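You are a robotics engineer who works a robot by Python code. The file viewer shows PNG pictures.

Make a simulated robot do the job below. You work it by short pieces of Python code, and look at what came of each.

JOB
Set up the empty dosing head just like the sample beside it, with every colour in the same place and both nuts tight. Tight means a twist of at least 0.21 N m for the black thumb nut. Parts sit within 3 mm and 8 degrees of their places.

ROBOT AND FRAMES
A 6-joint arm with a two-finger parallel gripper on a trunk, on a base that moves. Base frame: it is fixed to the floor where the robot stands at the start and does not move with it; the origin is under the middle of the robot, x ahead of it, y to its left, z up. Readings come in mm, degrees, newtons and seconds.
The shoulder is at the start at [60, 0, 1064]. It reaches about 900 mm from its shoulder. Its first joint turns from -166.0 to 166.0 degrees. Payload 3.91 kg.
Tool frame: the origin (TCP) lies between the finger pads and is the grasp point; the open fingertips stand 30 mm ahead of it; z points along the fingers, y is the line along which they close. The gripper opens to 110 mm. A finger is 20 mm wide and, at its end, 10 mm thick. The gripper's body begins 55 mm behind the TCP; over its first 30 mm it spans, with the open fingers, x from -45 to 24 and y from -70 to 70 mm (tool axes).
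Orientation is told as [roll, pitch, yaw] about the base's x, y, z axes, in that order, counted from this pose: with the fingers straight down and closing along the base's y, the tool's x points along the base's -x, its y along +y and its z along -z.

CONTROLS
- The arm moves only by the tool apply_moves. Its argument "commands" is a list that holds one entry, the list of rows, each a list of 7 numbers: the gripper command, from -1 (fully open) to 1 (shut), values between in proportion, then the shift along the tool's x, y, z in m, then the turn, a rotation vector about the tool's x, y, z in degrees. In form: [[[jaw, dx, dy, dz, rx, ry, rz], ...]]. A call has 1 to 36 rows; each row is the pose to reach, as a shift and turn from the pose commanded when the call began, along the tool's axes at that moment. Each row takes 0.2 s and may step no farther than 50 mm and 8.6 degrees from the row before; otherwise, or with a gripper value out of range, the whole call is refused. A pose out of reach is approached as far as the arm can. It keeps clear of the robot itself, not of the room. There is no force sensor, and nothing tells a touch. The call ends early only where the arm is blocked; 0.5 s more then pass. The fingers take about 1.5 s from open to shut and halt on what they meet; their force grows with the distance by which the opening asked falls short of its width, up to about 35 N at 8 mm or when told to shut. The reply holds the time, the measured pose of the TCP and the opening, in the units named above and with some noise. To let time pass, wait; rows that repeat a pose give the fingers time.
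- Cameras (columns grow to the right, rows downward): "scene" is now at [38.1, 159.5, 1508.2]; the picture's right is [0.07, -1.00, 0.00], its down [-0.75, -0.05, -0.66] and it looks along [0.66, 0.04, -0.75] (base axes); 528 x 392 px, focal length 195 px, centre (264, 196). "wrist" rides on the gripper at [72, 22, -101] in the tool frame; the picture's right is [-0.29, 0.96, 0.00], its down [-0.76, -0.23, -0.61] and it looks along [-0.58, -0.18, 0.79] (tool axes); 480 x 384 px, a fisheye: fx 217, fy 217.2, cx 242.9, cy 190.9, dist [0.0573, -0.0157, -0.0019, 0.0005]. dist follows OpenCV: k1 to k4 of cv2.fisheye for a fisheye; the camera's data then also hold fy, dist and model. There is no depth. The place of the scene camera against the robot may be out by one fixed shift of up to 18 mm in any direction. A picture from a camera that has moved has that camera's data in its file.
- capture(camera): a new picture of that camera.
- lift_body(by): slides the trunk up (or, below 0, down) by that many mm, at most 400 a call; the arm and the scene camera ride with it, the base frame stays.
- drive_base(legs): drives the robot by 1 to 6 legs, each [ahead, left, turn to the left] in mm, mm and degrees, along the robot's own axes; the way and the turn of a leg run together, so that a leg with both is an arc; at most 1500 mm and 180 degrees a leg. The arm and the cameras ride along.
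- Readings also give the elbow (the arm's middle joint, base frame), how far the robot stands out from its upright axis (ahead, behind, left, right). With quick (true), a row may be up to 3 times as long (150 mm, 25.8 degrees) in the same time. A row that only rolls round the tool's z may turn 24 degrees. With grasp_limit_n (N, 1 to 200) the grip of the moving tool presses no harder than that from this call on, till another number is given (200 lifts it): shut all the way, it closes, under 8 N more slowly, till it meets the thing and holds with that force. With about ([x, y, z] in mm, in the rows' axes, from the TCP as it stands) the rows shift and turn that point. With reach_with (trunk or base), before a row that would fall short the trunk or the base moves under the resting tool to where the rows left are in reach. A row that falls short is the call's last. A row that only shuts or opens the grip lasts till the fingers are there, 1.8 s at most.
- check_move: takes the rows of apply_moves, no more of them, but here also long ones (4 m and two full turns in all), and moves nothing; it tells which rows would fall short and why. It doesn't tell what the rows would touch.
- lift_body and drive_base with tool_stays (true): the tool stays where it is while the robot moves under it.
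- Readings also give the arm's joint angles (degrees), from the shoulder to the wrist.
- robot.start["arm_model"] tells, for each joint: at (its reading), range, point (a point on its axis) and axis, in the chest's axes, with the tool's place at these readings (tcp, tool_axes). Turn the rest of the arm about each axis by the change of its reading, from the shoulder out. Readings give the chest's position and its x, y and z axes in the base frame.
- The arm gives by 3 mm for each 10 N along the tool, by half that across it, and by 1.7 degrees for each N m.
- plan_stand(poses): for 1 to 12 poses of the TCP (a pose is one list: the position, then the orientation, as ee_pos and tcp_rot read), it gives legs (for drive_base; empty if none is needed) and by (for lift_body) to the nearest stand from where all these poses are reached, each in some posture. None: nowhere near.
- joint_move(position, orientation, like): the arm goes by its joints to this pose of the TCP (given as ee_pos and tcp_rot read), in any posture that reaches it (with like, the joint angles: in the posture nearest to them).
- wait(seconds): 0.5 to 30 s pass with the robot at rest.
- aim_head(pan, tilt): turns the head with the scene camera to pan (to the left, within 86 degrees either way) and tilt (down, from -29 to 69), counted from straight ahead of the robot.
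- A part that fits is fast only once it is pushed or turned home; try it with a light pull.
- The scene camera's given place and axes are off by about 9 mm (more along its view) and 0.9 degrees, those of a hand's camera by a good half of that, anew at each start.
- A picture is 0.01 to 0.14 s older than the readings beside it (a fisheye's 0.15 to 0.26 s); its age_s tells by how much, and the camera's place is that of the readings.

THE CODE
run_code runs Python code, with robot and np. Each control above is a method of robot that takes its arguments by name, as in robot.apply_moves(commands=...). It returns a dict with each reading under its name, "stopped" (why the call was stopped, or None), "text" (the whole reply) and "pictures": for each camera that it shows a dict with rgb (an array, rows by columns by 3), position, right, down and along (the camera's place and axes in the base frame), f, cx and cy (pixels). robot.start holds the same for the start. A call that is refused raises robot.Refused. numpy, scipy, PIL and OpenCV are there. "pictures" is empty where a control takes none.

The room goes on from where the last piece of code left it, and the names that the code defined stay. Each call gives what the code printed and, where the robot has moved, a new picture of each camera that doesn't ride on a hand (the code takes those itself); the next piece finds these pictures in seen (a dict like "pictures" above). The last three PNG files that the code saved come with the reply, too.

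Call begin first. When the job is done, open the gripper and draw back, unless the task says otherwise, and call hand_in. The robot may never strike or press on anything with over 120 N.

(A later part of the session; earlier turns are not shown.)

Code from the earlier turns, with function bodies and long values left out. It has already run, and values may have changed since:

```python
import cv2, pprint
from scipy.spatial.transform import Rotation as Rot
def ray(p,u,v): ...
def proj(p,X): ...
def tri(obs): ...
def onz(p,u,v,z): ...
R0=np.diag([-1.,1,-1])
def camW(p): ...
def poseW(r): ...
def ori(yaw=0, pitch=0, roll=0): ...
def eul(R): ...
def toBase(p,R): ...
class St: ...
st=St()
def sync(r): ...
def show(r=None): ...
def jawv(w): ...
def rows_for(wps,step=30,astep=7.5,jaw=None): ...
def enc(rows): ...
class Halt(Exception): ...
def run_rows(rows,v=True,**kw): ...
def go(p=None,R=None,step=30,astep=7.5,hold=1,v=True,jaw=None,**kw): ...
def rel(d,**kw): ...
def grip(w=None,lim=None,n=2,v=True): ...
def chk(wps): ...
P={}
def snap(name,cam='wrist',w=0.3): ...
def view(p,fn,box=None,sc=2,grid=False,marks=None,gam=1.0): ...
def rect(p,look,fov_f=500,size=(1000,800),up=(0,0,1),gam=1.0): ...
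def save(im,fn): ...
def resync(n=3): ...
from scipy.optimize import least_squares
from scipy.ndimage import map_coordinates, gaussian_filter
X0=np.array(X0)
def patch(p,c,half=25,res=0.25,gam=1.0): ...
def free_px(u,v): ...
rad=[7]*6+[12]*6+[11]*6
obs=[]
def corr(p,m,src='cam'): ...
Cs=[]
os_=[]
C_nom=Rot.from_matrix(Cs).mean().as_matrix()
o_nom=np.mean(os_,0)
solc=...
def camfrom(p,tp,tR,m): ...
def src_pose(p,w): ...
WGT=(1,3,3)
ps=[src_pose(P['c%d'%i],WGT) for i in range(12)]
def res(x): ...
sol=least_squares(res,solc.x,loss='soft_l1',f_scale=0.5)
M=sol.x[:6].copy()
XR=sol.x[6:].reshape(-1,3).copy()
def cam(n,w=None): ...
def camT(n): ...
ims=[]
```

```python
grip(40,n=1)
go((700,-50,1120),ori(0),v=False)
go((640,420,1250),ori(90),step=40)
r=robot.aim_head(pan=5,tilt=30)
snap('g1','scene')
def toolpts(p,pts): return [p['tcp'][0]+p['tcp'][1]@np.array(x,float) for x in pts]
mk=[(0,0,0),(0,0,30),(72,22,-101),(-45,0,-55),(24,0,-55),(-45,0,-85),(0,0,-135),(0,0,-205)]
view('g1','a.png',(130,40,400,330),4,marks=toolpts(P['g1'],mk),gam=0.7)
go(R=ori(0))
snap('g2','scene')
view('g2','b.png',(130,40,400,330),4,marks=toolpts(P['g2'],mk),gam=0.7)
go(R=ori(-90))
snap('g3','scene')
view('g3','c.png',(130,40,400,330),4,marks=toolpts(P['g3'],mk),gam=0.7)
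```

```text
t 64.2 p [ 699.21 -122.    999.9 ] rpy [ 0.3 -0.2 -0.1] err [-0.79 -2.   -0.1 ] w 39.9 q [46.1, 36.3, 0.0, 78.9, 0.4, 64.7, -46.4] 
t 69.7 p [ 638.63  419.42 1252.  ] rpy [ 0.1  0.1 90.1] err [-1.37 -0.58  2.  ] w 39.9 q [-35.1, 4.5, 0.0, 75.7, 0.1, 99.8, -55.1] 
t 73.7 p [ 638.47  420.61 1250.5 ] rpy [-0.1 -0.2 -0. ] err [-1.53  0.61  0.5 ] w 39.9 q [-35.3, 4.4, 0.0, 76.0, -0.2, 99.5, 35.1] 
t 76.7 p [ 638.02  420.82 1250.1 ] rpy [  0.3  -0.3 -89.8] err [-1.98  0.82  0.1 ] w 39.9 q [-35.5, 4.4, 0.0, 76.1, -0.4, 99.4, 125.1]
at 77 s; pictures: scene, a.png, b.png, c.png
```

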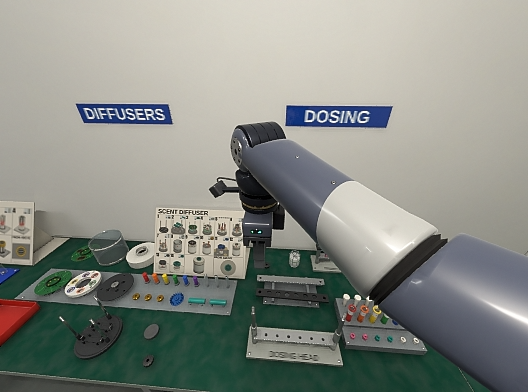

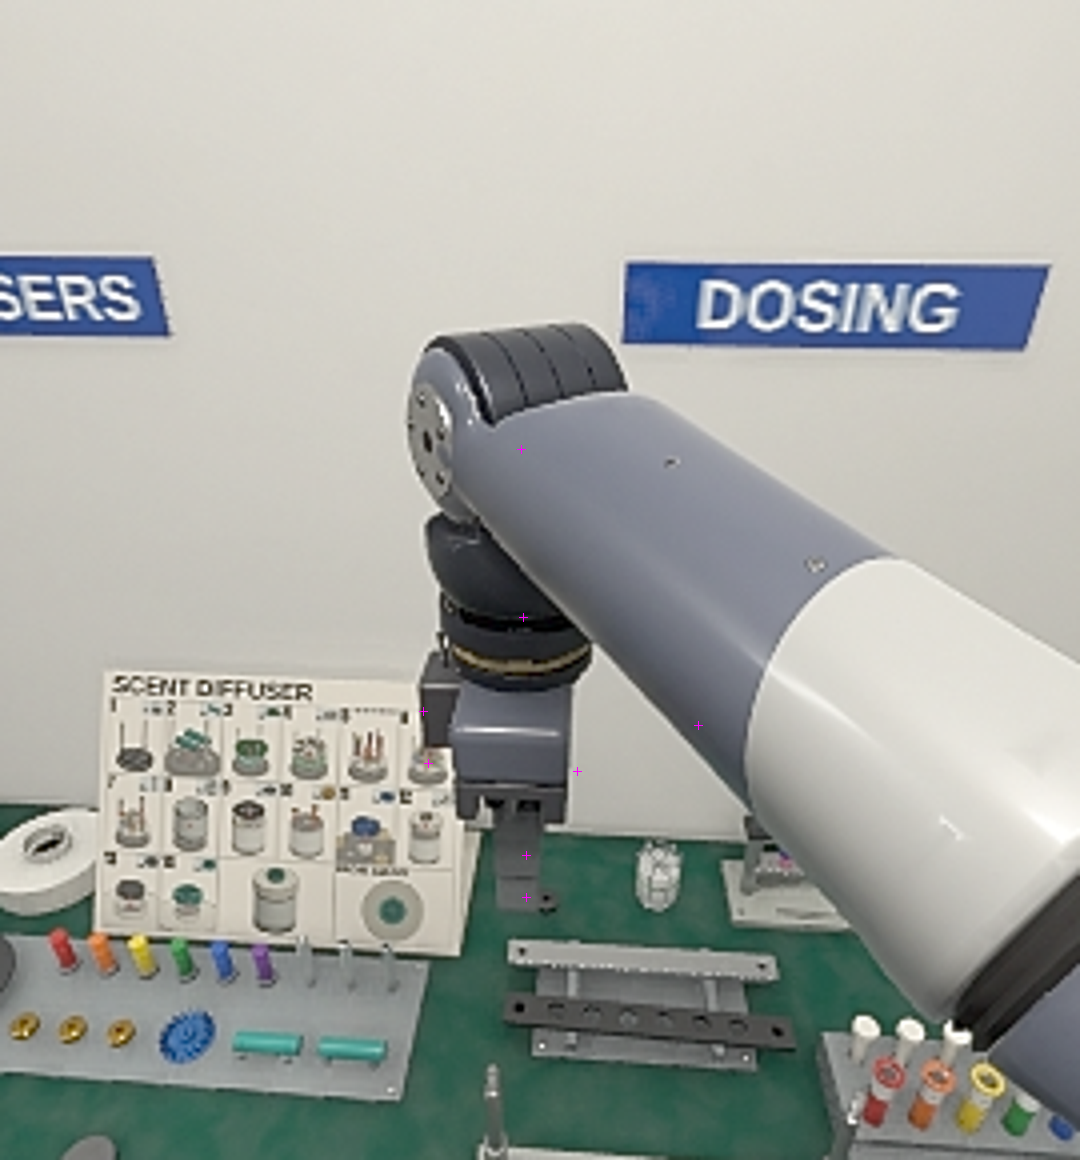

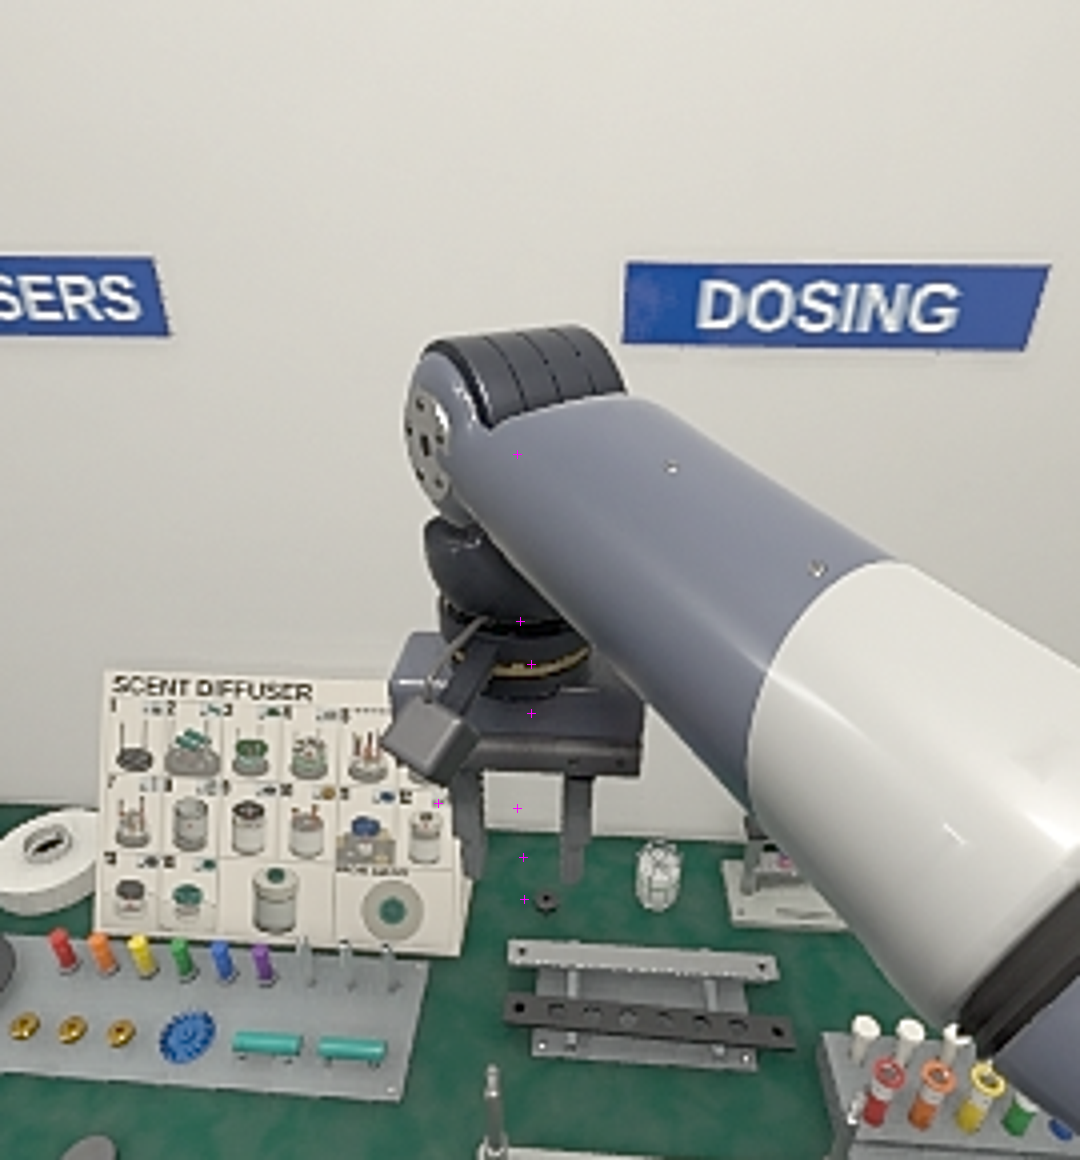

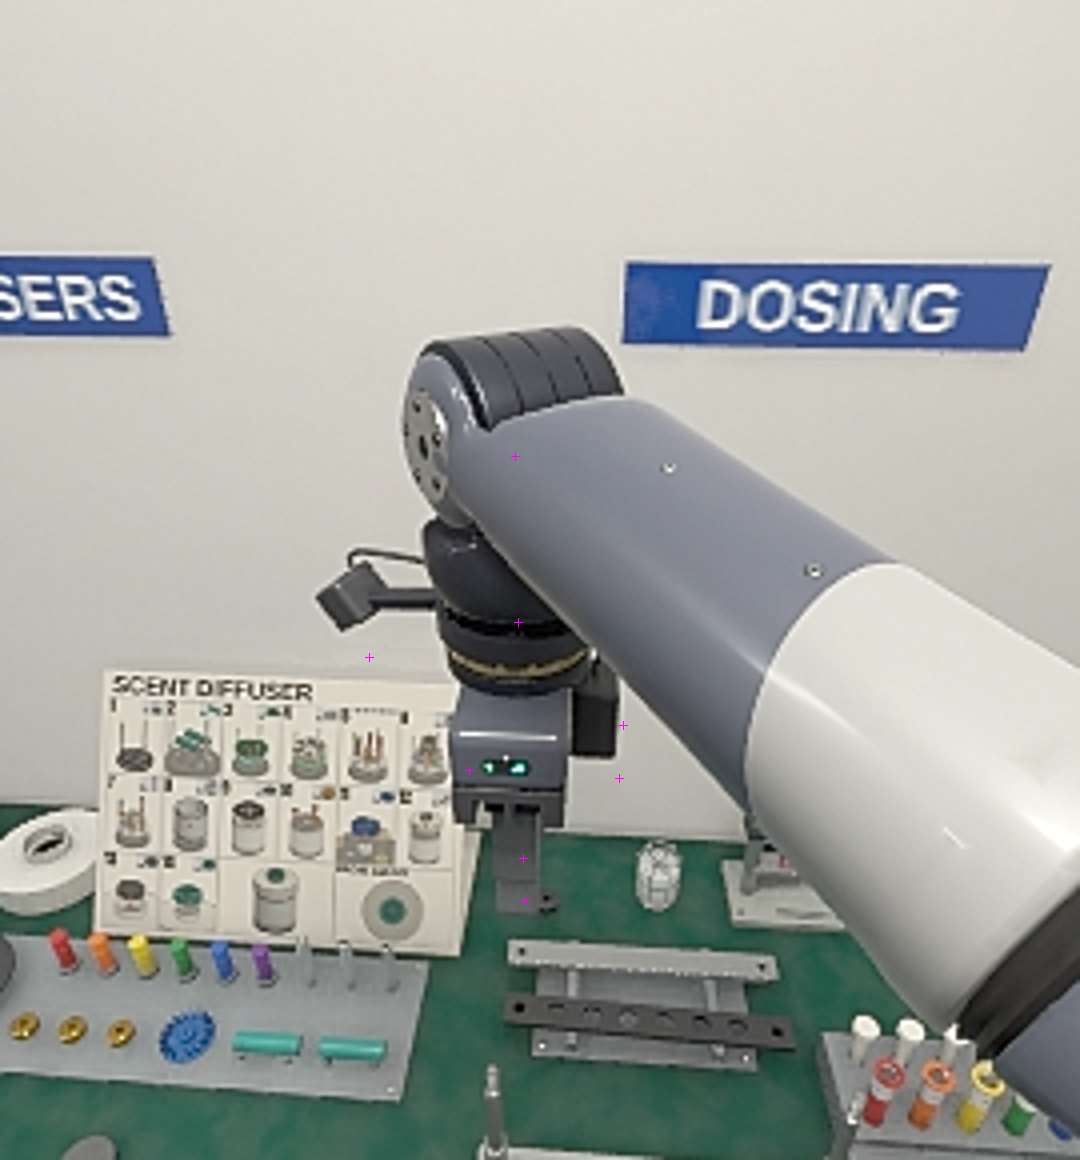

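```python
r=robot.aim_head(pan=0,tilt=52)
grip(110,n=1,v=False)
views=[((690,330,1060),ori(-90)),((690,440,1060),ori(-45)),((690,330,1060),ori(0)),((690,220,1060),ori(0)),((690,440,1060),ori(0)),((690,230,1060),ori(45)),((690,350,1060),ori(90))]
for i,(p,R) in enumerate(views):
    go(p,R,hold=2); snap('d%d'%i,w=0.5)
ims=[patch(cam('d%d'%i),(690,330,800),190,0.6,gam=0.8)[130:-130] for i in range(7)]
ims.append(ims[0]*0)
save(np.vstack([np.hstack(ims[i*2:i*2+2]) for i in range(4)]),'a.png')
view('d2','b.png',(40,0,440,240),3.5,grid=20)
```

```text
t 81.6 p [ 688.63  328.95 1060.5 ] rpy [  0.3   0.  -89.8] err [-1.37 -1.05  0.5 ] w 109.8 q [-17.7, 11.4, 0.0, 102.0, 0.0, 66.4, 107.3] 
t 83.3 p [ 689.1   440.45 1060.2 ] rpy [  0.   -0.4 -44.8] err [-0.9   0.45  0.2 ] w 109.8 q [-33.6, 18.5, 0.0, 93.5, -0.5, 67.9, 78.5] 
t 85.0 p [ 688.89  328.7  1059.5 ] rpy [ 0.2 -0.2  0.4] err [-1.11 -1.3  -0.5 ] w 109.8 q [-17.6, 11.5, 0.0, 102.0, 0.1, 66.3, 17.1] 
t 86.3 p [ 689.56  218.06 1059.4 ] rpy [ 0.2 -0.2  0.3] err [-0.44 -1.94 -0.6 ] w 109.8 q [1.4, 9.3, 0.0, 104.4, 0.2, 66.1, -1.9] 
t 88.4 p [ 690.19  439.66 1060.6 ] rpy [-0.1 -0.2  0.2] err [ 0.19 -0.34  0.6 ] w 109.8 q [-33.4, 18.4, 0.0, 93.4, -0.2, 68.0, 33.2] 
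t 90.4 p [ 688.45  229.18 1059.3 ] rpy [ 0.2  0.1 45.1] err [-1.55 -0.82 -0.7 ] w 109.8 q [-0.5, 9.3, 0.0, 104.3, 0.1, 66.4, -44.8] 
t 92.2 p [ 689.77  349.37 1061.  ] rpy [ 0.1  0.3 90.3] err [-0.23 -0.63  1.  ] w 109.8 q [-21.0, 12.7, 0.0, 100.5, -0.2, 66.9, -69.4]
at 92 s; pictures: scene, a.png, b.png
```

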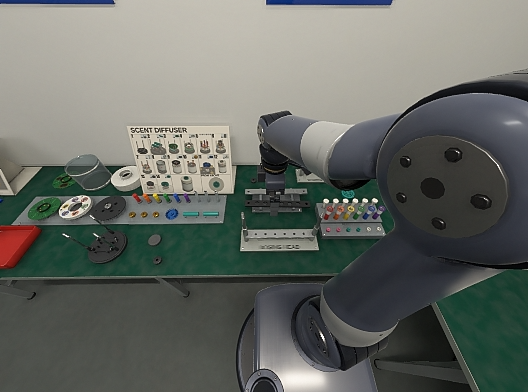

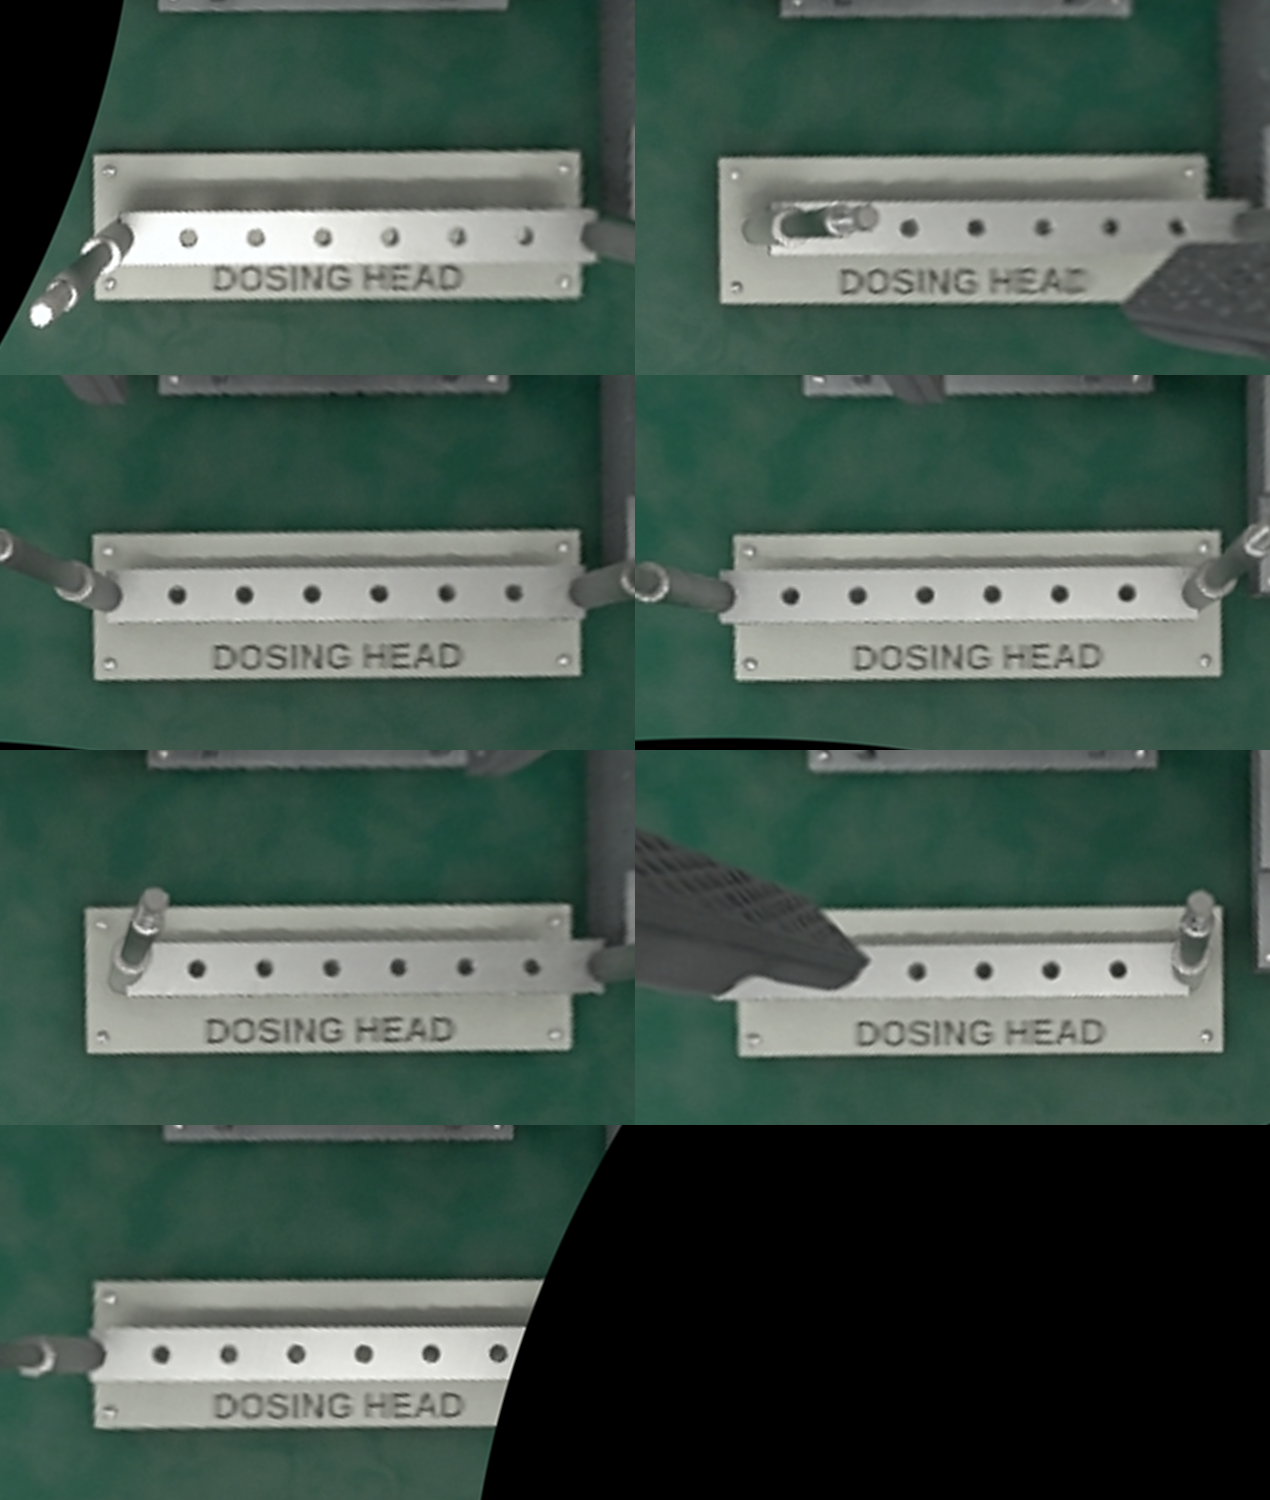

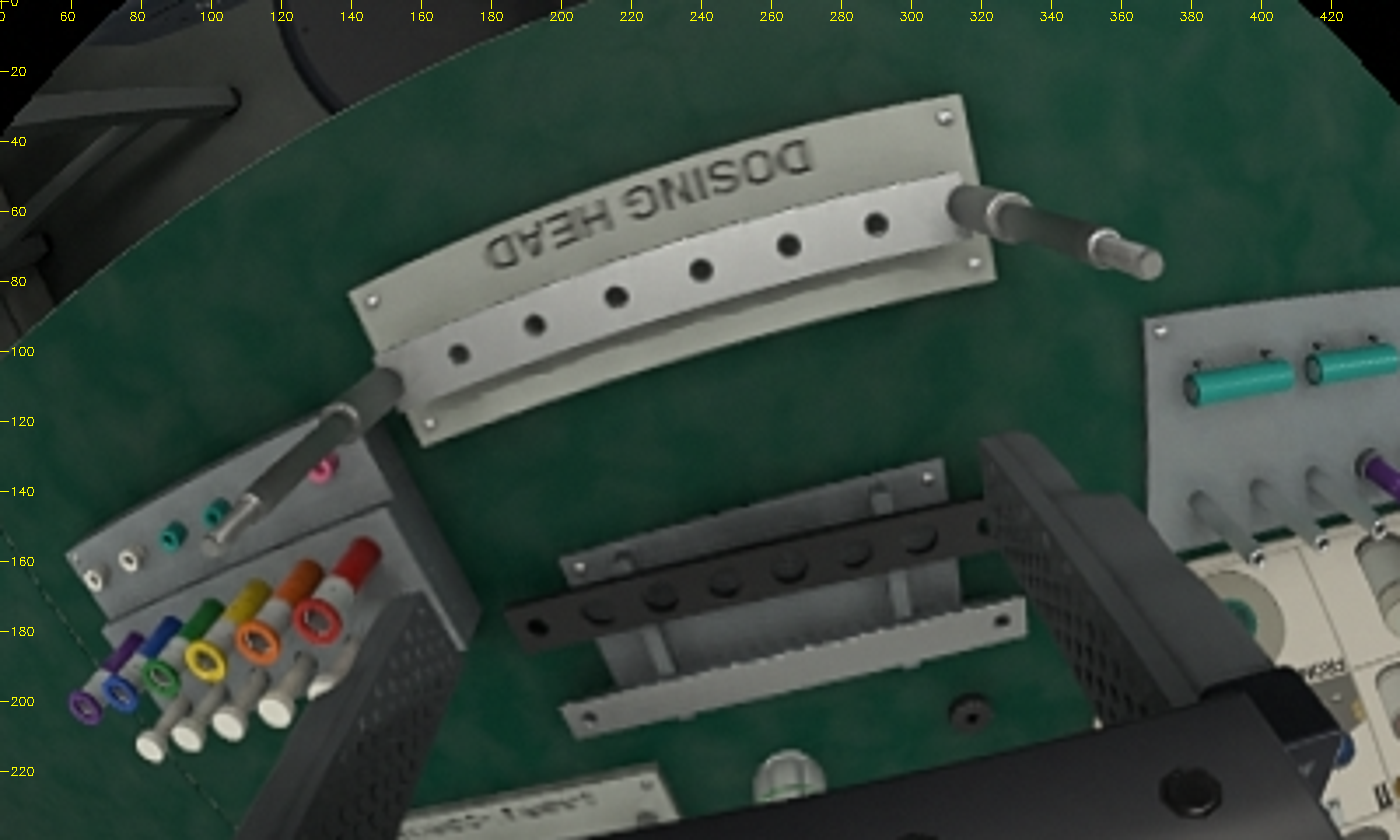

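```python
def pp(i,X,Y):
    col=X-635*(i%2); row=Y-375*(i//2)
    W_=np.array([690-(row+130-317)*.6,330-(col-317)*.6,800]); c=cam('d%d'%i); return (c,*proj(c,W_))
H0=tri([pp(0,188,238),pp(2,177,595),pp(3,790,596),pp(4,197,969),pp(6,161,1354)]);print(H0)
H5=tri([pp(0,524,236),pp(1,1177,227),pp(2,513,593),pp(3,1127,593),pp(4,532,967),pp(5,1118,969),pp(6,498,1353)]);print(H5)
d2=cam('d2')
TL=tri([pp(0,41,314),pp(1,867,217),pp(4,154,901),(d2,40+1150/3.5-.5,264/3.5-.5)]);print(TL)
TR=tri([pp(5,1201,904),(d2,40+212/3.5-.5,547/3.5-.5)]);print(TR)
print('shoulder',tri([pp(0,103,250),pp(2,78,583),pp(3,650,582),(d2,40+1008/3.5-.5,212/3.5-.5)]))
print('shoulder2',tri([pp(0,58,298),pp(1,843,220),pp(4,147,923),(d2,40+1105/3.5-.5,248/3.5-.5)]))
print('base',tri([pp(0,94,299),pp(1,721,302),pp(2,95,680),pp(3,736,681),pp(4,88,1053)]))
def edge_pts(c_,ctr,r,kind,srch=1.5,pol=0,arc=100,n=36,thr=6,chan=None,axis=None):
    """edge points of a circle. kind: 'out' = far half, 'in' = near half, 'all'. pol +1: brighter outside, -1: brighter inside, 0: any"""
    ctr=np.array(ctr,float); im=c_['rgb'].astype(np.float32)
    if axis is None: e1,e2=np.array([1.,0,0]),np.array([0,1.,0])
    else:
        ax=np.array(axis,float); e1=np.cross([0,1,0],ax); e1/=np.linalg.norm(e1); e2=np.cross(ax,e1)
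    d=ctr-c_['position']; far=np.arctan2(d@e2,d@e1)
    if kind=='all': th=np.linspace(0,2*np.pi,n,endpoint=False)
    else: th=far+(np.pi if kind=='in' else 0)+np.radians(np.linspace(-arc,arc,n))
    rs=np.linspace(r-srch-.3,r+srch+.3,int((2*srch+.6)/0.1)+1)
    D=np.cos(th)[:,None]*e1+np.sin(th)[:,None]*e2
    X=ctr+rs[None,:,None]*D[:,None,:]
    uv=proj(c_,X).astype(np.float32)
    S=cv2.remap(im,uv[...,0],uv[...,1],cv2.INTER_CUBIC)
    S=gaussian_filter(S,(0,2,0),mode='nearest')
    G=np.gradient(S,axis=1)/(np.linalg.norm(np.gradient(uv,axis=1),axis=-1)[...,None]+1e-9)
    g=np.linalg.norm(G,axis=-1)/np.sqrt(3) if pol==0 else pol*(G.mean(-1) if chan is None else G@np.array(chan,float))
    out=[]
    for i in range(len(th)):
        j=np.argmax(g[i])
        if 2<j<len(rs)-3 and g[i,j]>thr:
            w=np.clip(g[i]-0.7*g[i,j],0,None); w[np.abs(np.arange(len(rs))-j)>8]=0
            rr=(w*rs).sum()/w.sum(); q=proj(c_,ctr+rr*D[i])
            if 2<q[0]<478 and 2<q[1]<382: out.append(q)
    return np.array(out).reshape(-1,2)
def rays(c_,uv): return np.array([ray(c_,u,v)[1] for u,v in uv]).reshape(-1,3)
def fit_circle(cams,ctr,specs,fixz=False,fixr=False,it=3,srch=2.0,vis=True,thr=6):
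    """specs: list of (r,kind,pol)"""
    ctr=np.array(ctr,float); rs=np.array([s_[0] for s_ in specs],float)
    for t in range(it):
        data=[]
        for ci,c_ in enumerate(cams):
            for k,(r_,kind,pol) in enumerate(specs):
                uv=edge_pts(c_,ctr,rs[k],kind,srch if t==0 else min(srch,1.2),pol,thr=thr)
                if vis: uv=np.array([q for q in uv if free_px(*q)]).reshape(-1,2)
                if len(uv)>5: data.append((c_['position'],rays(c_,uv),k,ci))
        if not data: return None
        def f(x):
            z=ctr[2] if fixz else x[2]; o_=[]
            for o,D,k,ci in data:
                L=(z-o[2])/D[:,2]; Q=o+D*L[:,None]
                o_.append((np.hypot(Q[:,0]-x[0],Q[:,1]-x[1])-(rs[k] if fixr else x[3+k]))*200/np.abs(L))
            return np.concatenate(o_+[1e-3*(x-np.r_[ctr,rs])])
        s_=least_squares(f,np.r_[ctr,rs],loss='cauchy',f_scale=0.3)
        ctr=np.array([s_.x[0],s_.x[1],ctr[2] if fixz else s_.x[2]])
        if not fixr: rs=s_.x[3:]
    return ctr,rs,round(float(np.median(np.abs(s_.fun))),2),len(s_.fun)
DC=[cam('d%d'%i) for i in range(7)]
HO=[]
for k in range(6):
    o=fit_circle(DC,H0[0]+(H5[0]-H0[0])*k/5,[(5,'all',1)]);print(o);HO.append(o[0])
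HO=np.array(HO)
CC=[cam('c%d'%i) for i in range(12)]
for k in range(18):
    sp=[(7,'out',0),(3.8,'in',1)] if k<6 else [(12,'out',0),(8,'in',0)] if k<12 else [(11,'out',-1)]
    print(k,fit_circle(CC,XR[k],sp,srch=1.5))
```

```text
(array([665.01, 407.66, 837.98]), [1.3, 0.2, 0.6, 1.1, 0.8])
(array([665.99, 227.08, 836.96]), [1.2, 0.9, 0.2, 0.3, 1.3, 0.0, 0.8])
(array([664.75, 445.62, 983.93]), [0.6, 0.3, 0.8, 0.4])
(array([666.03, 189.67, 984.7 ]), [0.4, 0.4])
shoulder (array([664.43, 445.25, 885.01]), [2.5, 0.8, 1.4, 1.8])
shoulder2 (array([664.08, 445.61, 961.  ]), [0.3, 0.6, 0.7, 0.4])
base (array([619.42, 467.14, 786.99]), [0.9, 0.3, 0.3, 1.0, 1.0])
(array([664.97, 408.07, 837.02]), array([4.6]), 0.3, 204)
(array([665.12, 371.65, 837.85]), array([4.68]), 0.23, 220)
(array([665.32, 335.51, 837.18]), array([4.61]), 0.27, 256)
(array([665.49, 299.44, 837.4 ]), array([4.58]), 0.23, 256)
(array([665.73, 263.2 , 837.28]), array([4.51]), 0.27, 256)
(array([666.05, 227.13, 837.68]), array([4.53]), 0.21, 220)
0 (array([694.12, 122.39, 820.21]), array([6.43, 4.18]), 0.24, 679)
1 (array([694.44,  82.42, 819.88]), array([6.65, 4.2 ]), 0.22, 790)
2 (array([694.73,  42.55, 819.55]), array([4.58, 4.35]), 0.22, 797)
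3 (array([694.97,   2.66, 819.73]), array([4.52, 4.45]), 0.24, 807)
4 (array([695.27, -37.16, 819.24]), array([6.97, 3.62]), 0.25, 797)
5 (array([695.61, -77.01, 819.19]), array([7.  , 3.49]), 0.28, 717)
6 (array([745.94, 122.74, 885.01]), array([12.07,  7.99]), 0.28, 649)
7 (array([746.19,  82.85, 884.46]), array([12.03,  7.67]), 0.28, 823)
8 (array([746.51,  42.9 , 884.33]), array([12.12,  7.64]), 0.25, 869)
9 (array([746.8 ,   2.97, 886.24]), array([11.63,  8.34]), 0.34, 866)
10 (array([747.13, -36.97, 885.74]), array([11.65,  8.21]), 0.38, 866)
11 (array([747.42, -76.8 , 885.68]), array([11.77,  8.14]), 0.37, 702)
12 (array([798.04, 123.19, 866.92]), array([10.34]), 0.18, 337)
13 (array([798.24,  83.24, 866.65]), array([10.33]), 0.22, 436)
14 (array([798.53,  43.28, 866.32]), array([10.39]), 0.18, 408)
15 (array([798.74,   3.34, 866.55]), array([10.35]), 0.21, 436)
16 (array([799.06, -36.57, 866.46]), array([10.36]), 0.18, 394)
17 (array([798.99, -76.14, 867.43]), array([10.27]), 0.25, 354)
at 92 s; pictures: none, as the robot has not moved
```

```python
def rp(n,look,f,size,X,Y):
    c=cam(n); v=rect(P[n],look,f,(4,4)); v['cx'],v['cy']=size[0]/2,size[1]/2
    o,d=ray(v,X,Y); return (c,*proj(P[n],o+d*100))
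b1=lambda X,Y: rp('b1',(1065,60,880),900,(1200,1000),X,Y)
b2=lambda X,Y: rp('b2',(1065,60,860),700,(1200,1000),X,Y)
b3=lambda X,Y: rp('b3',(1065,60,930),600,(1200,900),X,Y)
b4=lambda X,Y: rp('b4',(1065,170,960),900,(1000,900),X,Y)
b5=lambda X,Y: rp('b5',(1065,-60,960),900,(1000,900),X,Y)
SL=tri([b3(186,412),b4(455,513)]);SR=tri([b3(1017,378),b5(575,498)]);print(SL,SR)
print('flange blue',tri([b3(365,554),b4(637,712)]),'orange',tri([b1(953,463),b3(864,520),b5(381,725)]))
def elev(c_,a0,b0,b1_,z0,z1,res=0.25,slope=0,gam=0.8,grid=10,fn=None):
    """view on the vertical plane x=a0; right = -y"""
    bb=np.arange(b0,b1_,-res); zz=np.arange(z1,z0,-res); Bm,Z=np.meshgrid(bb,zz)
    uv=proj(c_,np.stack([a0+slope*(b0-Bm),Bm,Z],-1)).astype(np.float32)
    im=(255*(c_['rgb']/255.)**gam).astype(np.uint8)
    o=cv2.remap(im,uv[...,0],uv[...,1],cv2.INTER_CUBIC)
    if grid:
        for z in range(int(np.ceil(z0/grid))*grid,int(z1),grid):
            Y=int((z1-z)/res); cv2.line(o,(0,Y),(10,Y),(255,255,0),1); cv2.line(o,(o.shape[1]-10,Y),(o.shape[1],Y),(255,255,0),1); cv2.putText(o,str(z),(12,Y+4),0,0.4,(255,255,0),1)
        for b in range(int(np.ceil(b1_/grid))*grid,int(b0),grid):
            X=int((b0-b)/res); cv2.line(o,(X,0),(X,8),(255,255,0),1); cv2.putText(o,str(b),(X-12,20),0,0.35,(255,255,0),1)
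    if fn: save(o,fn)
    return o
a0=(SL[0][0]+SR[0][0])/2
elev(cam('b2'),a0,215,-105,770,1000,fn='a.png');elev(cam('b1'),a0,215,-105,770,1000,fn='b.png')
```

```text
(array([1016.65,  187.18,  985.33]), [0.1, 0.1]) (array([1016.46,  -68.11,  985.84]), [0.0, 0.0])
flange blue (array([1017.57,  148.77,  927.19]), [0.1, 0.1]) orange (array([1016.51,  -30.92,  928.67]), [0.9, 0.9, 0.3])
at 92 s; pictures: a.png, b.png
```

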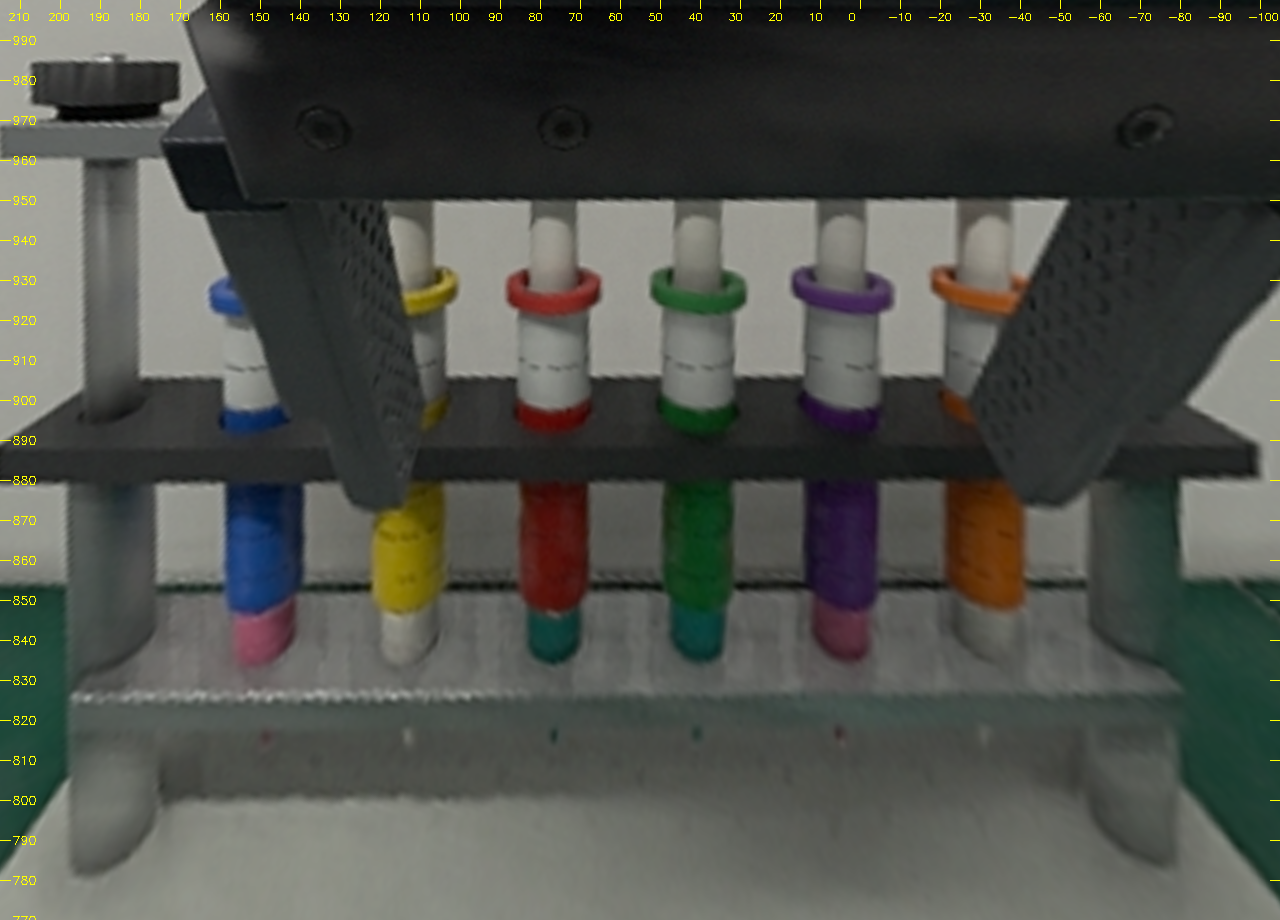

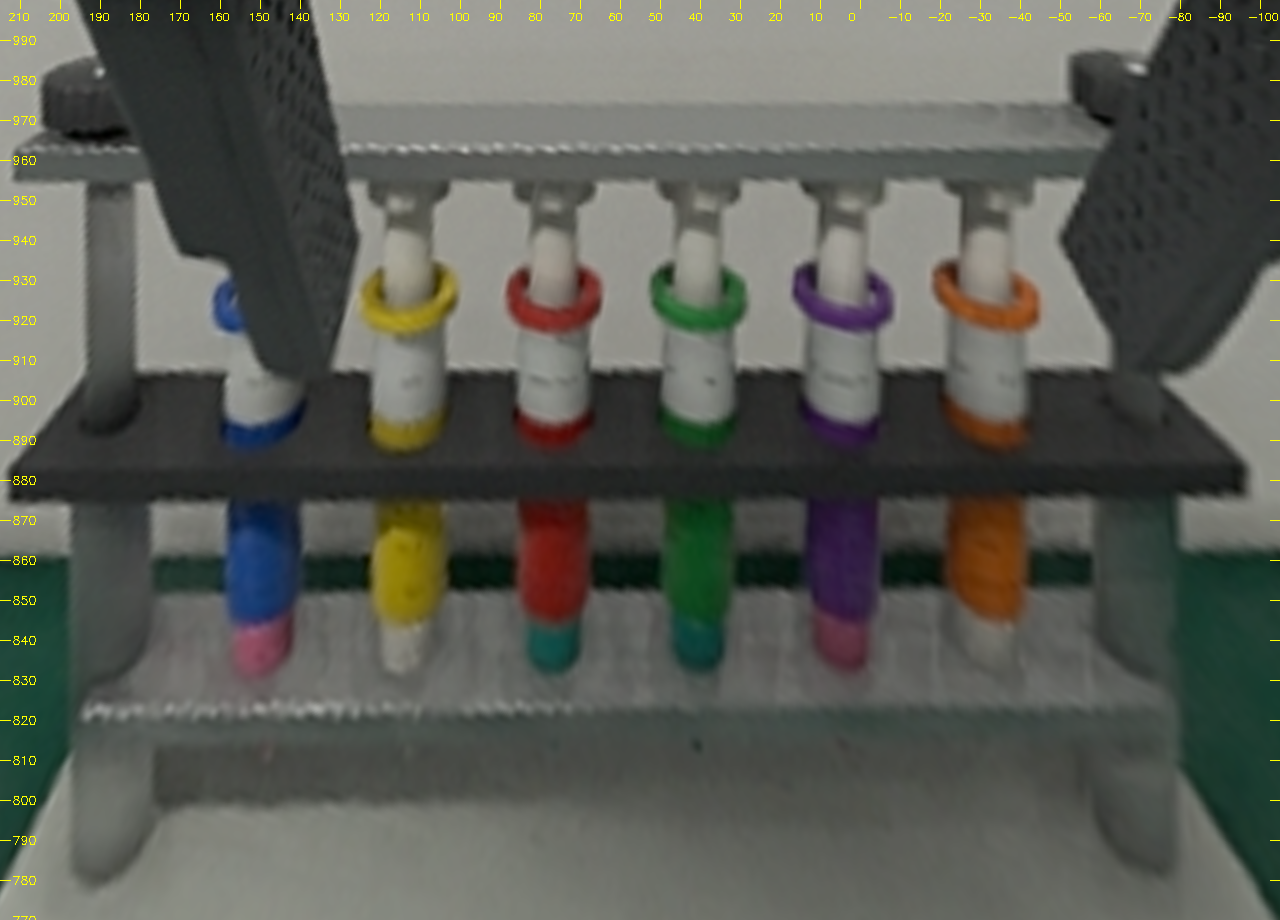

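```python
def filt(k=0.35):
    p,R=poseW(st.r)
    st.p=st.p+k*(p-st.p)
    st.R=Rot.from_rotvec(k*Rot.from_matrix(R@st.R.T).as_rotvec()).as_matrix()@st.R
def fly(p=None,R=None,step=35,v=False,**kw):
    r=go(p,R,step=step,hold=2,v=v,**kw); filt(); return r
def look(name,w=0.45):
    """picture whose frame is the command frame in x,y"""
    p=snap(name,w=w); pp_,RR=src_pose(p,WGT); q=pp_.copy(); q[:2]=p['cmd'][0][:2]
    c_=camfrom(p,q,RR,M); c_['pose']=(q,RR); p['look']=c_; return c_
filt(0.7)
NZ=np.array([[694.1+0.29*i,122.4-39.9*i,819.6] for i in range(6)])
BR=np.array([[745.95+0.29*i,122.75-39.9*i,884.7] for i in range(6)])
PL=np.array([[797.95+0.29*i,123.2-39.9*i,866.5] for i in range(6)])
grip(26,n=1,v=False)
fly((694,122,1060),ori(90))
fly((694,122,900),ori(90),v=True)
c1=look('n0a')
fly((694,122,872),ori(90),v=True)
c2=look('n0b')
view(c2,'a.png',(100,0,400,240),4,marks=list(NZ),gam=0.8)
elev(cam('c10'),694.7,150,-100,780,900,res=0.2,fn='b.png')
for c_ in (c1,c2): print(fit_circle([c_],NZ[0],[(6.7,'out',0),(4.0,'in',1)],fixz=True,fixr=True,vis=False))
```

```text
t 97.6 p [692.65 120.65 898.3 ] rpy [ 0.   0.  89.8] err [-1.35 -1.35 -1.7 ] w 26.3 q [17.6, 31.5, 0.0, 111.3, 0.0, 37.0, -107.6] 
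t 98.2 p [694.92 121.97 871.7 ] rpy [ 0.   0.  89.8] err [ 0.92 -0.03 -0.3 ] w 26.3 q [17.5, 35.9, 0.0, 111.6, 0.0, 32.3, -107.5] 
(array([694.21, 122.55, 819.6 ]), array([6.7, 4. ]), 0.11, 77)
(array([694.27, 122.97, 819.6 ]), array([6.7, 4. ]), 0.19, 77)
at 98 s; pictures: scene, a.png, b.png
```

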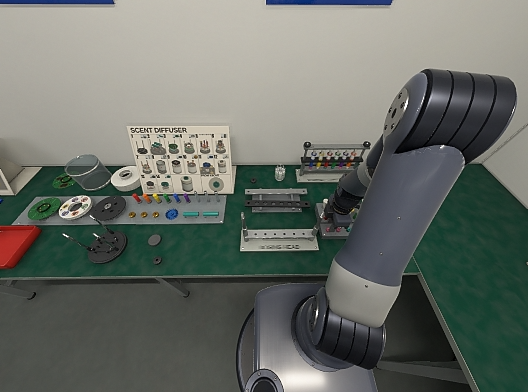

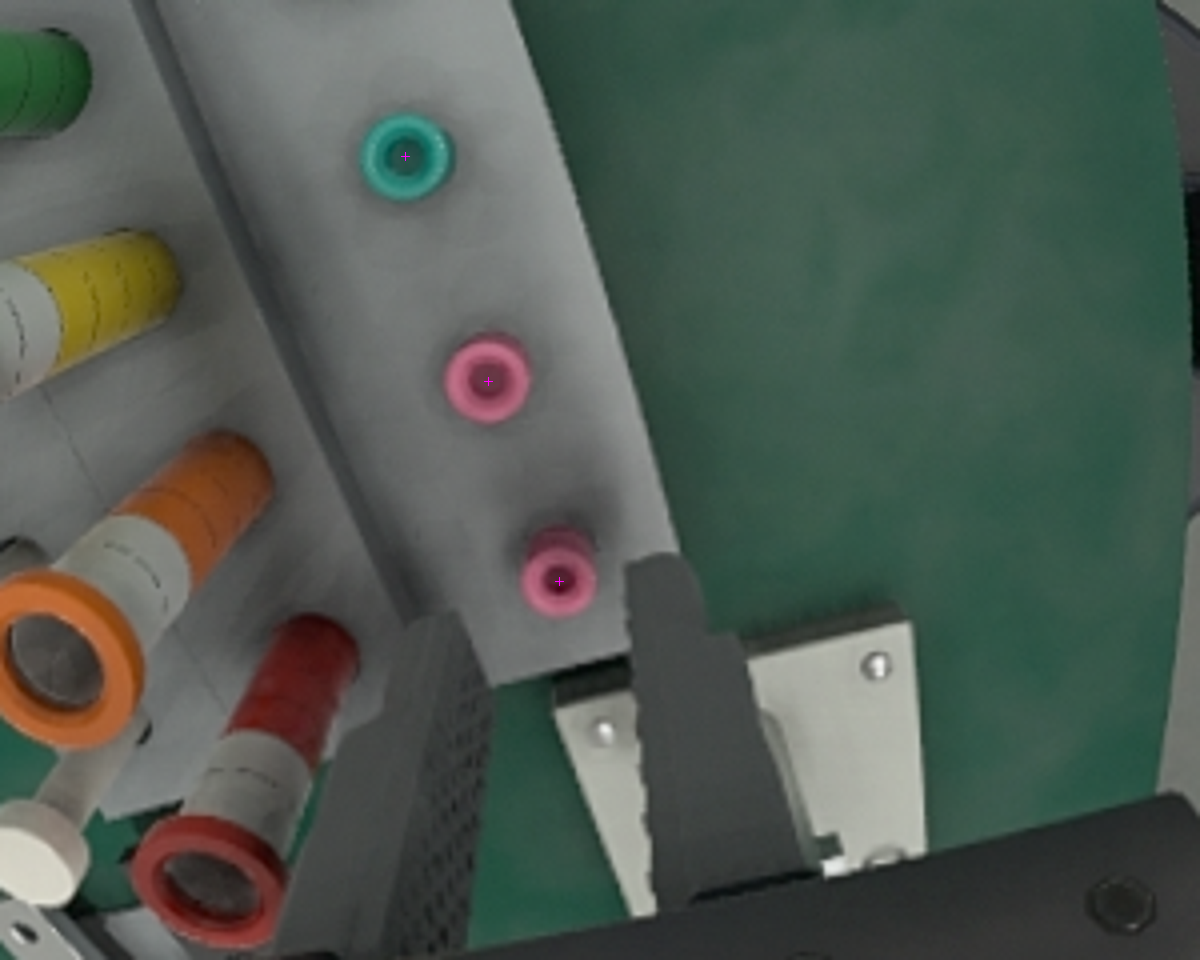

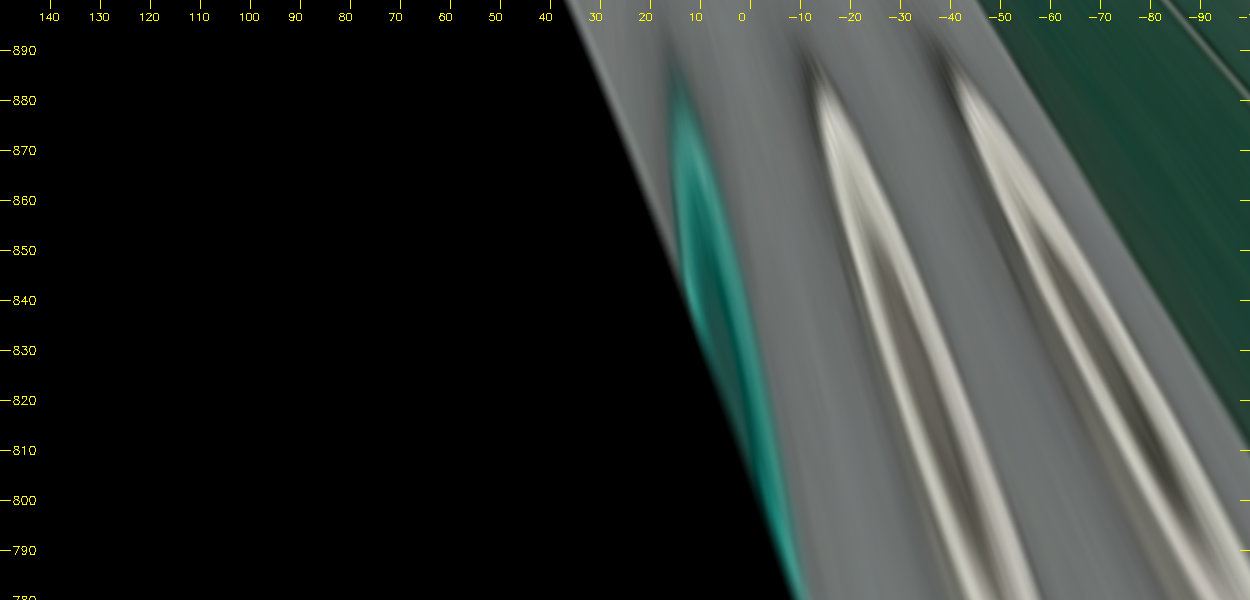

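```python
def px(box,sc,X,Y): return box[0]+X/sc-.5, box[1]+Y/sc-.5
def side_z(c_,u,v,ctr,r):
    o,d=ray(c_,u,v); L=(np.linalg.norm(np.array(ctr[:2])-o[:2])-r)/np.linalg.norm(d[:2]); return o+d*L
print('hub bottom',side_z(c2,*px((100,0),4,560,526),(694.2,122.9),6.7))
print('barrel foot',side_z(c2,*px((100,0),4,322,615),BR[0],9))
for z in (805,812,815): print(z,[onz(c2,*px((100,0),4,X,Y),z) for X,Y in((420,612),(400,620),(155,0),(132,0),(672,520))])
print(tri([(c2,*px((100,0),4,556,672)),(cam('c1'),*px((80,0),4,840,115))]))
ims=[patch(c_,(720,110,806),45,0.15,gam=0.8) for c_ in (c1,c2,cam('c1'),cam('c5'))]
save(np.vstack([np.hstack(ims[:2]),np.hstack(ims[2:])]),'a.png')
```

```text
hub bottom [692.37 116.44 807.08]
barrel foot [740.77 115.03 819.59]
805 [array([726.87, 127.08, 805.  ]), array([731.76, 127.55, 805.  ]), array([728.45,  -4.97, 805.  ]), array([732.41,  -7.29, 805.  ]), array([670.85, 122.23, 805.  ])]
812 [array([724.44, 123.94, 812.  ]), array([729.12, 124.39, 812.  ]), array([725.95,  -2.44, 812.  ]), array([729.74,  -4.66, 812.  ]), array([670.83, 119.3 , 812.  ])]
815 [array([723.4 , 122.59, 815.  ]), array([727.99, 123.03, 815.  ]), array([724.88,  -1.35, 815.  ]), array([728.6 ,  -3.53, 815.  ]), array([670.83, 118.04, 815.  ])]
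(array([700.13, 143.84, 816.64]), [1.4, 1.4])
at 98 s; pictures: a.png
```

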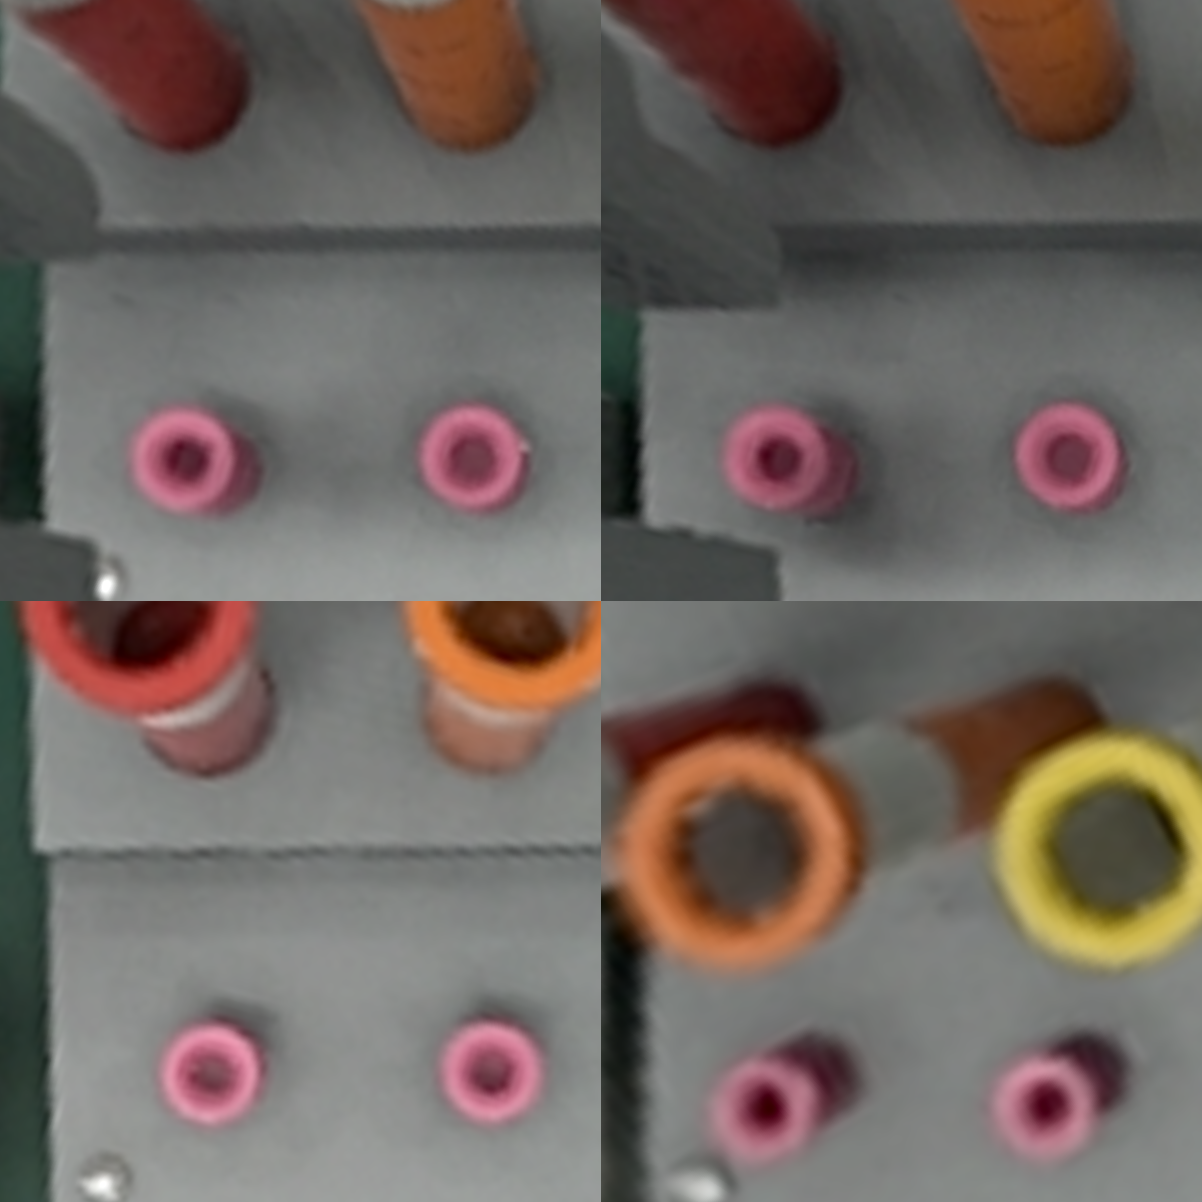

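```python
go((694.3,122.9,839.3),step=8,hold=2)
c=look('n0c')
grip(None,lim=15,n=1); r=robot.wait(seconds=0.5); show(r)
c3=look('n0d')
go((694.3,122.9,880),step=6,hold=2)
c4=look('n0e')
save(np.hstack([view(x,None,(190,100,290,200),5,gam=0.8) for x in (c,c3,c4)]),'a.png')
```

```text
t 99.7 p [694.8  123.89 840.7 ] rpy [ 0.   0.  89.8] err [0.5  0.99 1.4 ] w 26.3 q [17.2, 41.3, 0.0, 111.4, 0.0, 27.1, -107.2] 
t 101.0 p [693.98 124.83 838.7 ] rpy [ 0.1  0.1 89.8] err [-0.32  1.93 -0.6 ] w 13.6 q [17.1, 41.2, 0.0, 111.5, -0.2, 27.2, -106.9] 
t 101.5 p [693.98 124.83 838.6 ] rpy [ 0.1  0.1 89.8] err [-0.32  1.93 -0.7 ] w 13.5 q [17.1, 41.2, 0.0, 111.5, -0.1, 27.2, -106.9] 
t 103.4 p [694.4  124.31 879.  ] rpy [ 0.1  0.1 89.8] err [ 0.1   1.41 -1.  ] w 13.5 q [17.0, 34.7, 0.0, 111.4, -0.1, 33.9, -106.9]
at 103 s; pictures: scene, a.png
```

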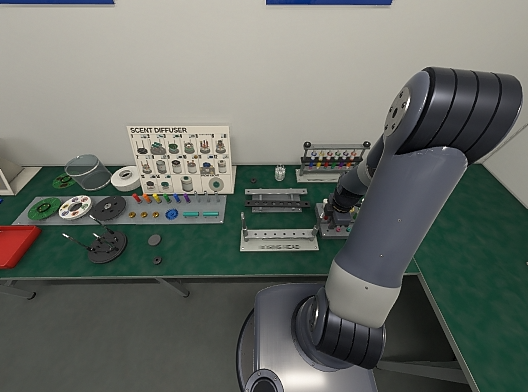

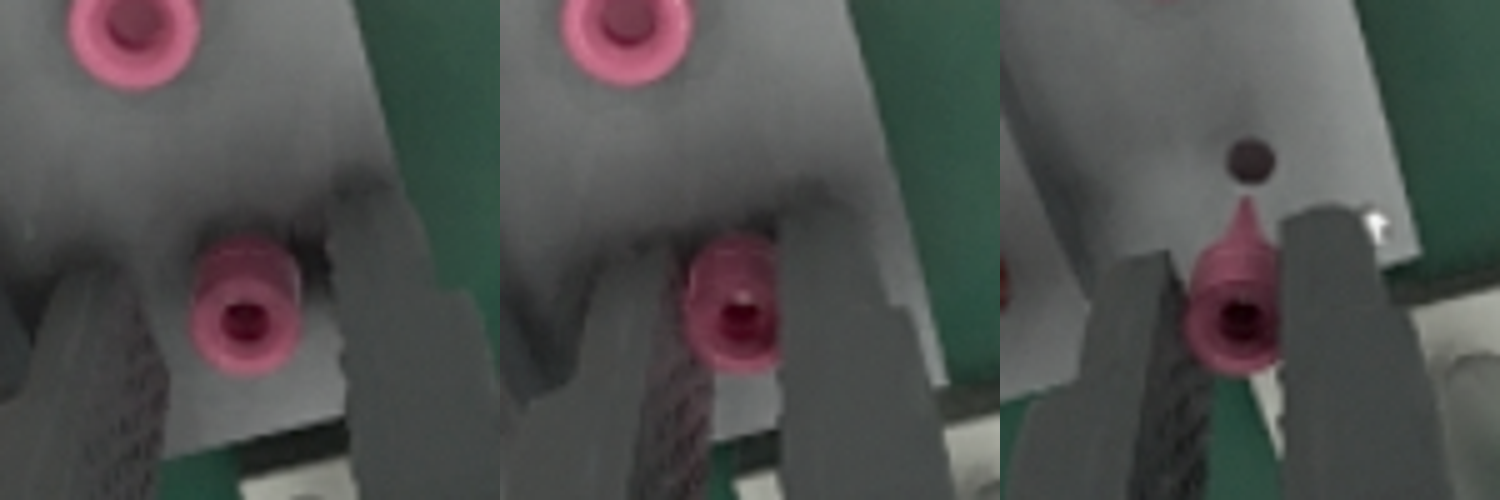

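```python
def camTz(n):
    """camera in a frame = tool frame flipped to z-up (x,y,z)->(-x,y,-z), i.e. ori(0) at the origin"""
    p=P[n] if isinstance(n,str) else n
    return camfrom(p,np.zeros(3),R0,M)
o=fit_circle([camTz('n0e')],(0,0,-19.3),[(6.7,'out',0),(4.2,'in',0)],fixz=True,fixr=True,vis=False);print(o)
for z in (-55,-57,-59): print(onz(camTz('n0e'),*px((190,100),5,245,196),z))
fly((694,122,1060),step=30)
fly((666,263,1060),ori(-90))
fly((665.7,263.2,915),ori(-90),v=True)
c=look('n0f'); print(fit_circle([c],HO[4],[(4.55,'all',1)],fixz=True,fixr=True,vis=False),HO[4])
view(c,'a.png',(140,20,340,220),5,gam=0.8,marks=list(HO))
```

```text
(array([ -1.25,   0.78, -19.3 ]), array([6.7, 4.2]), 0.49, 68)
[ -3.5   0.7 -55. ]
[ -2.64   0.39 -57.  ]
[ -1.79   0.09 -59.  ]
t 112.5 p [666.27 263.93 914.1 ] rpy [  0.1   0.2 -89.8] err [ 0.57  0.73 -0.9 ] w 13.5 q [-7.0, 24.7, 0.0, 118.4, 0.2, 36.7, 96.5] 
(array([665.8 , 264.01, 837.28]), array([4.55]), 0.37, 40) [665.73 263.2  837.28]
at 113 s; pictures: scene, a.png
```

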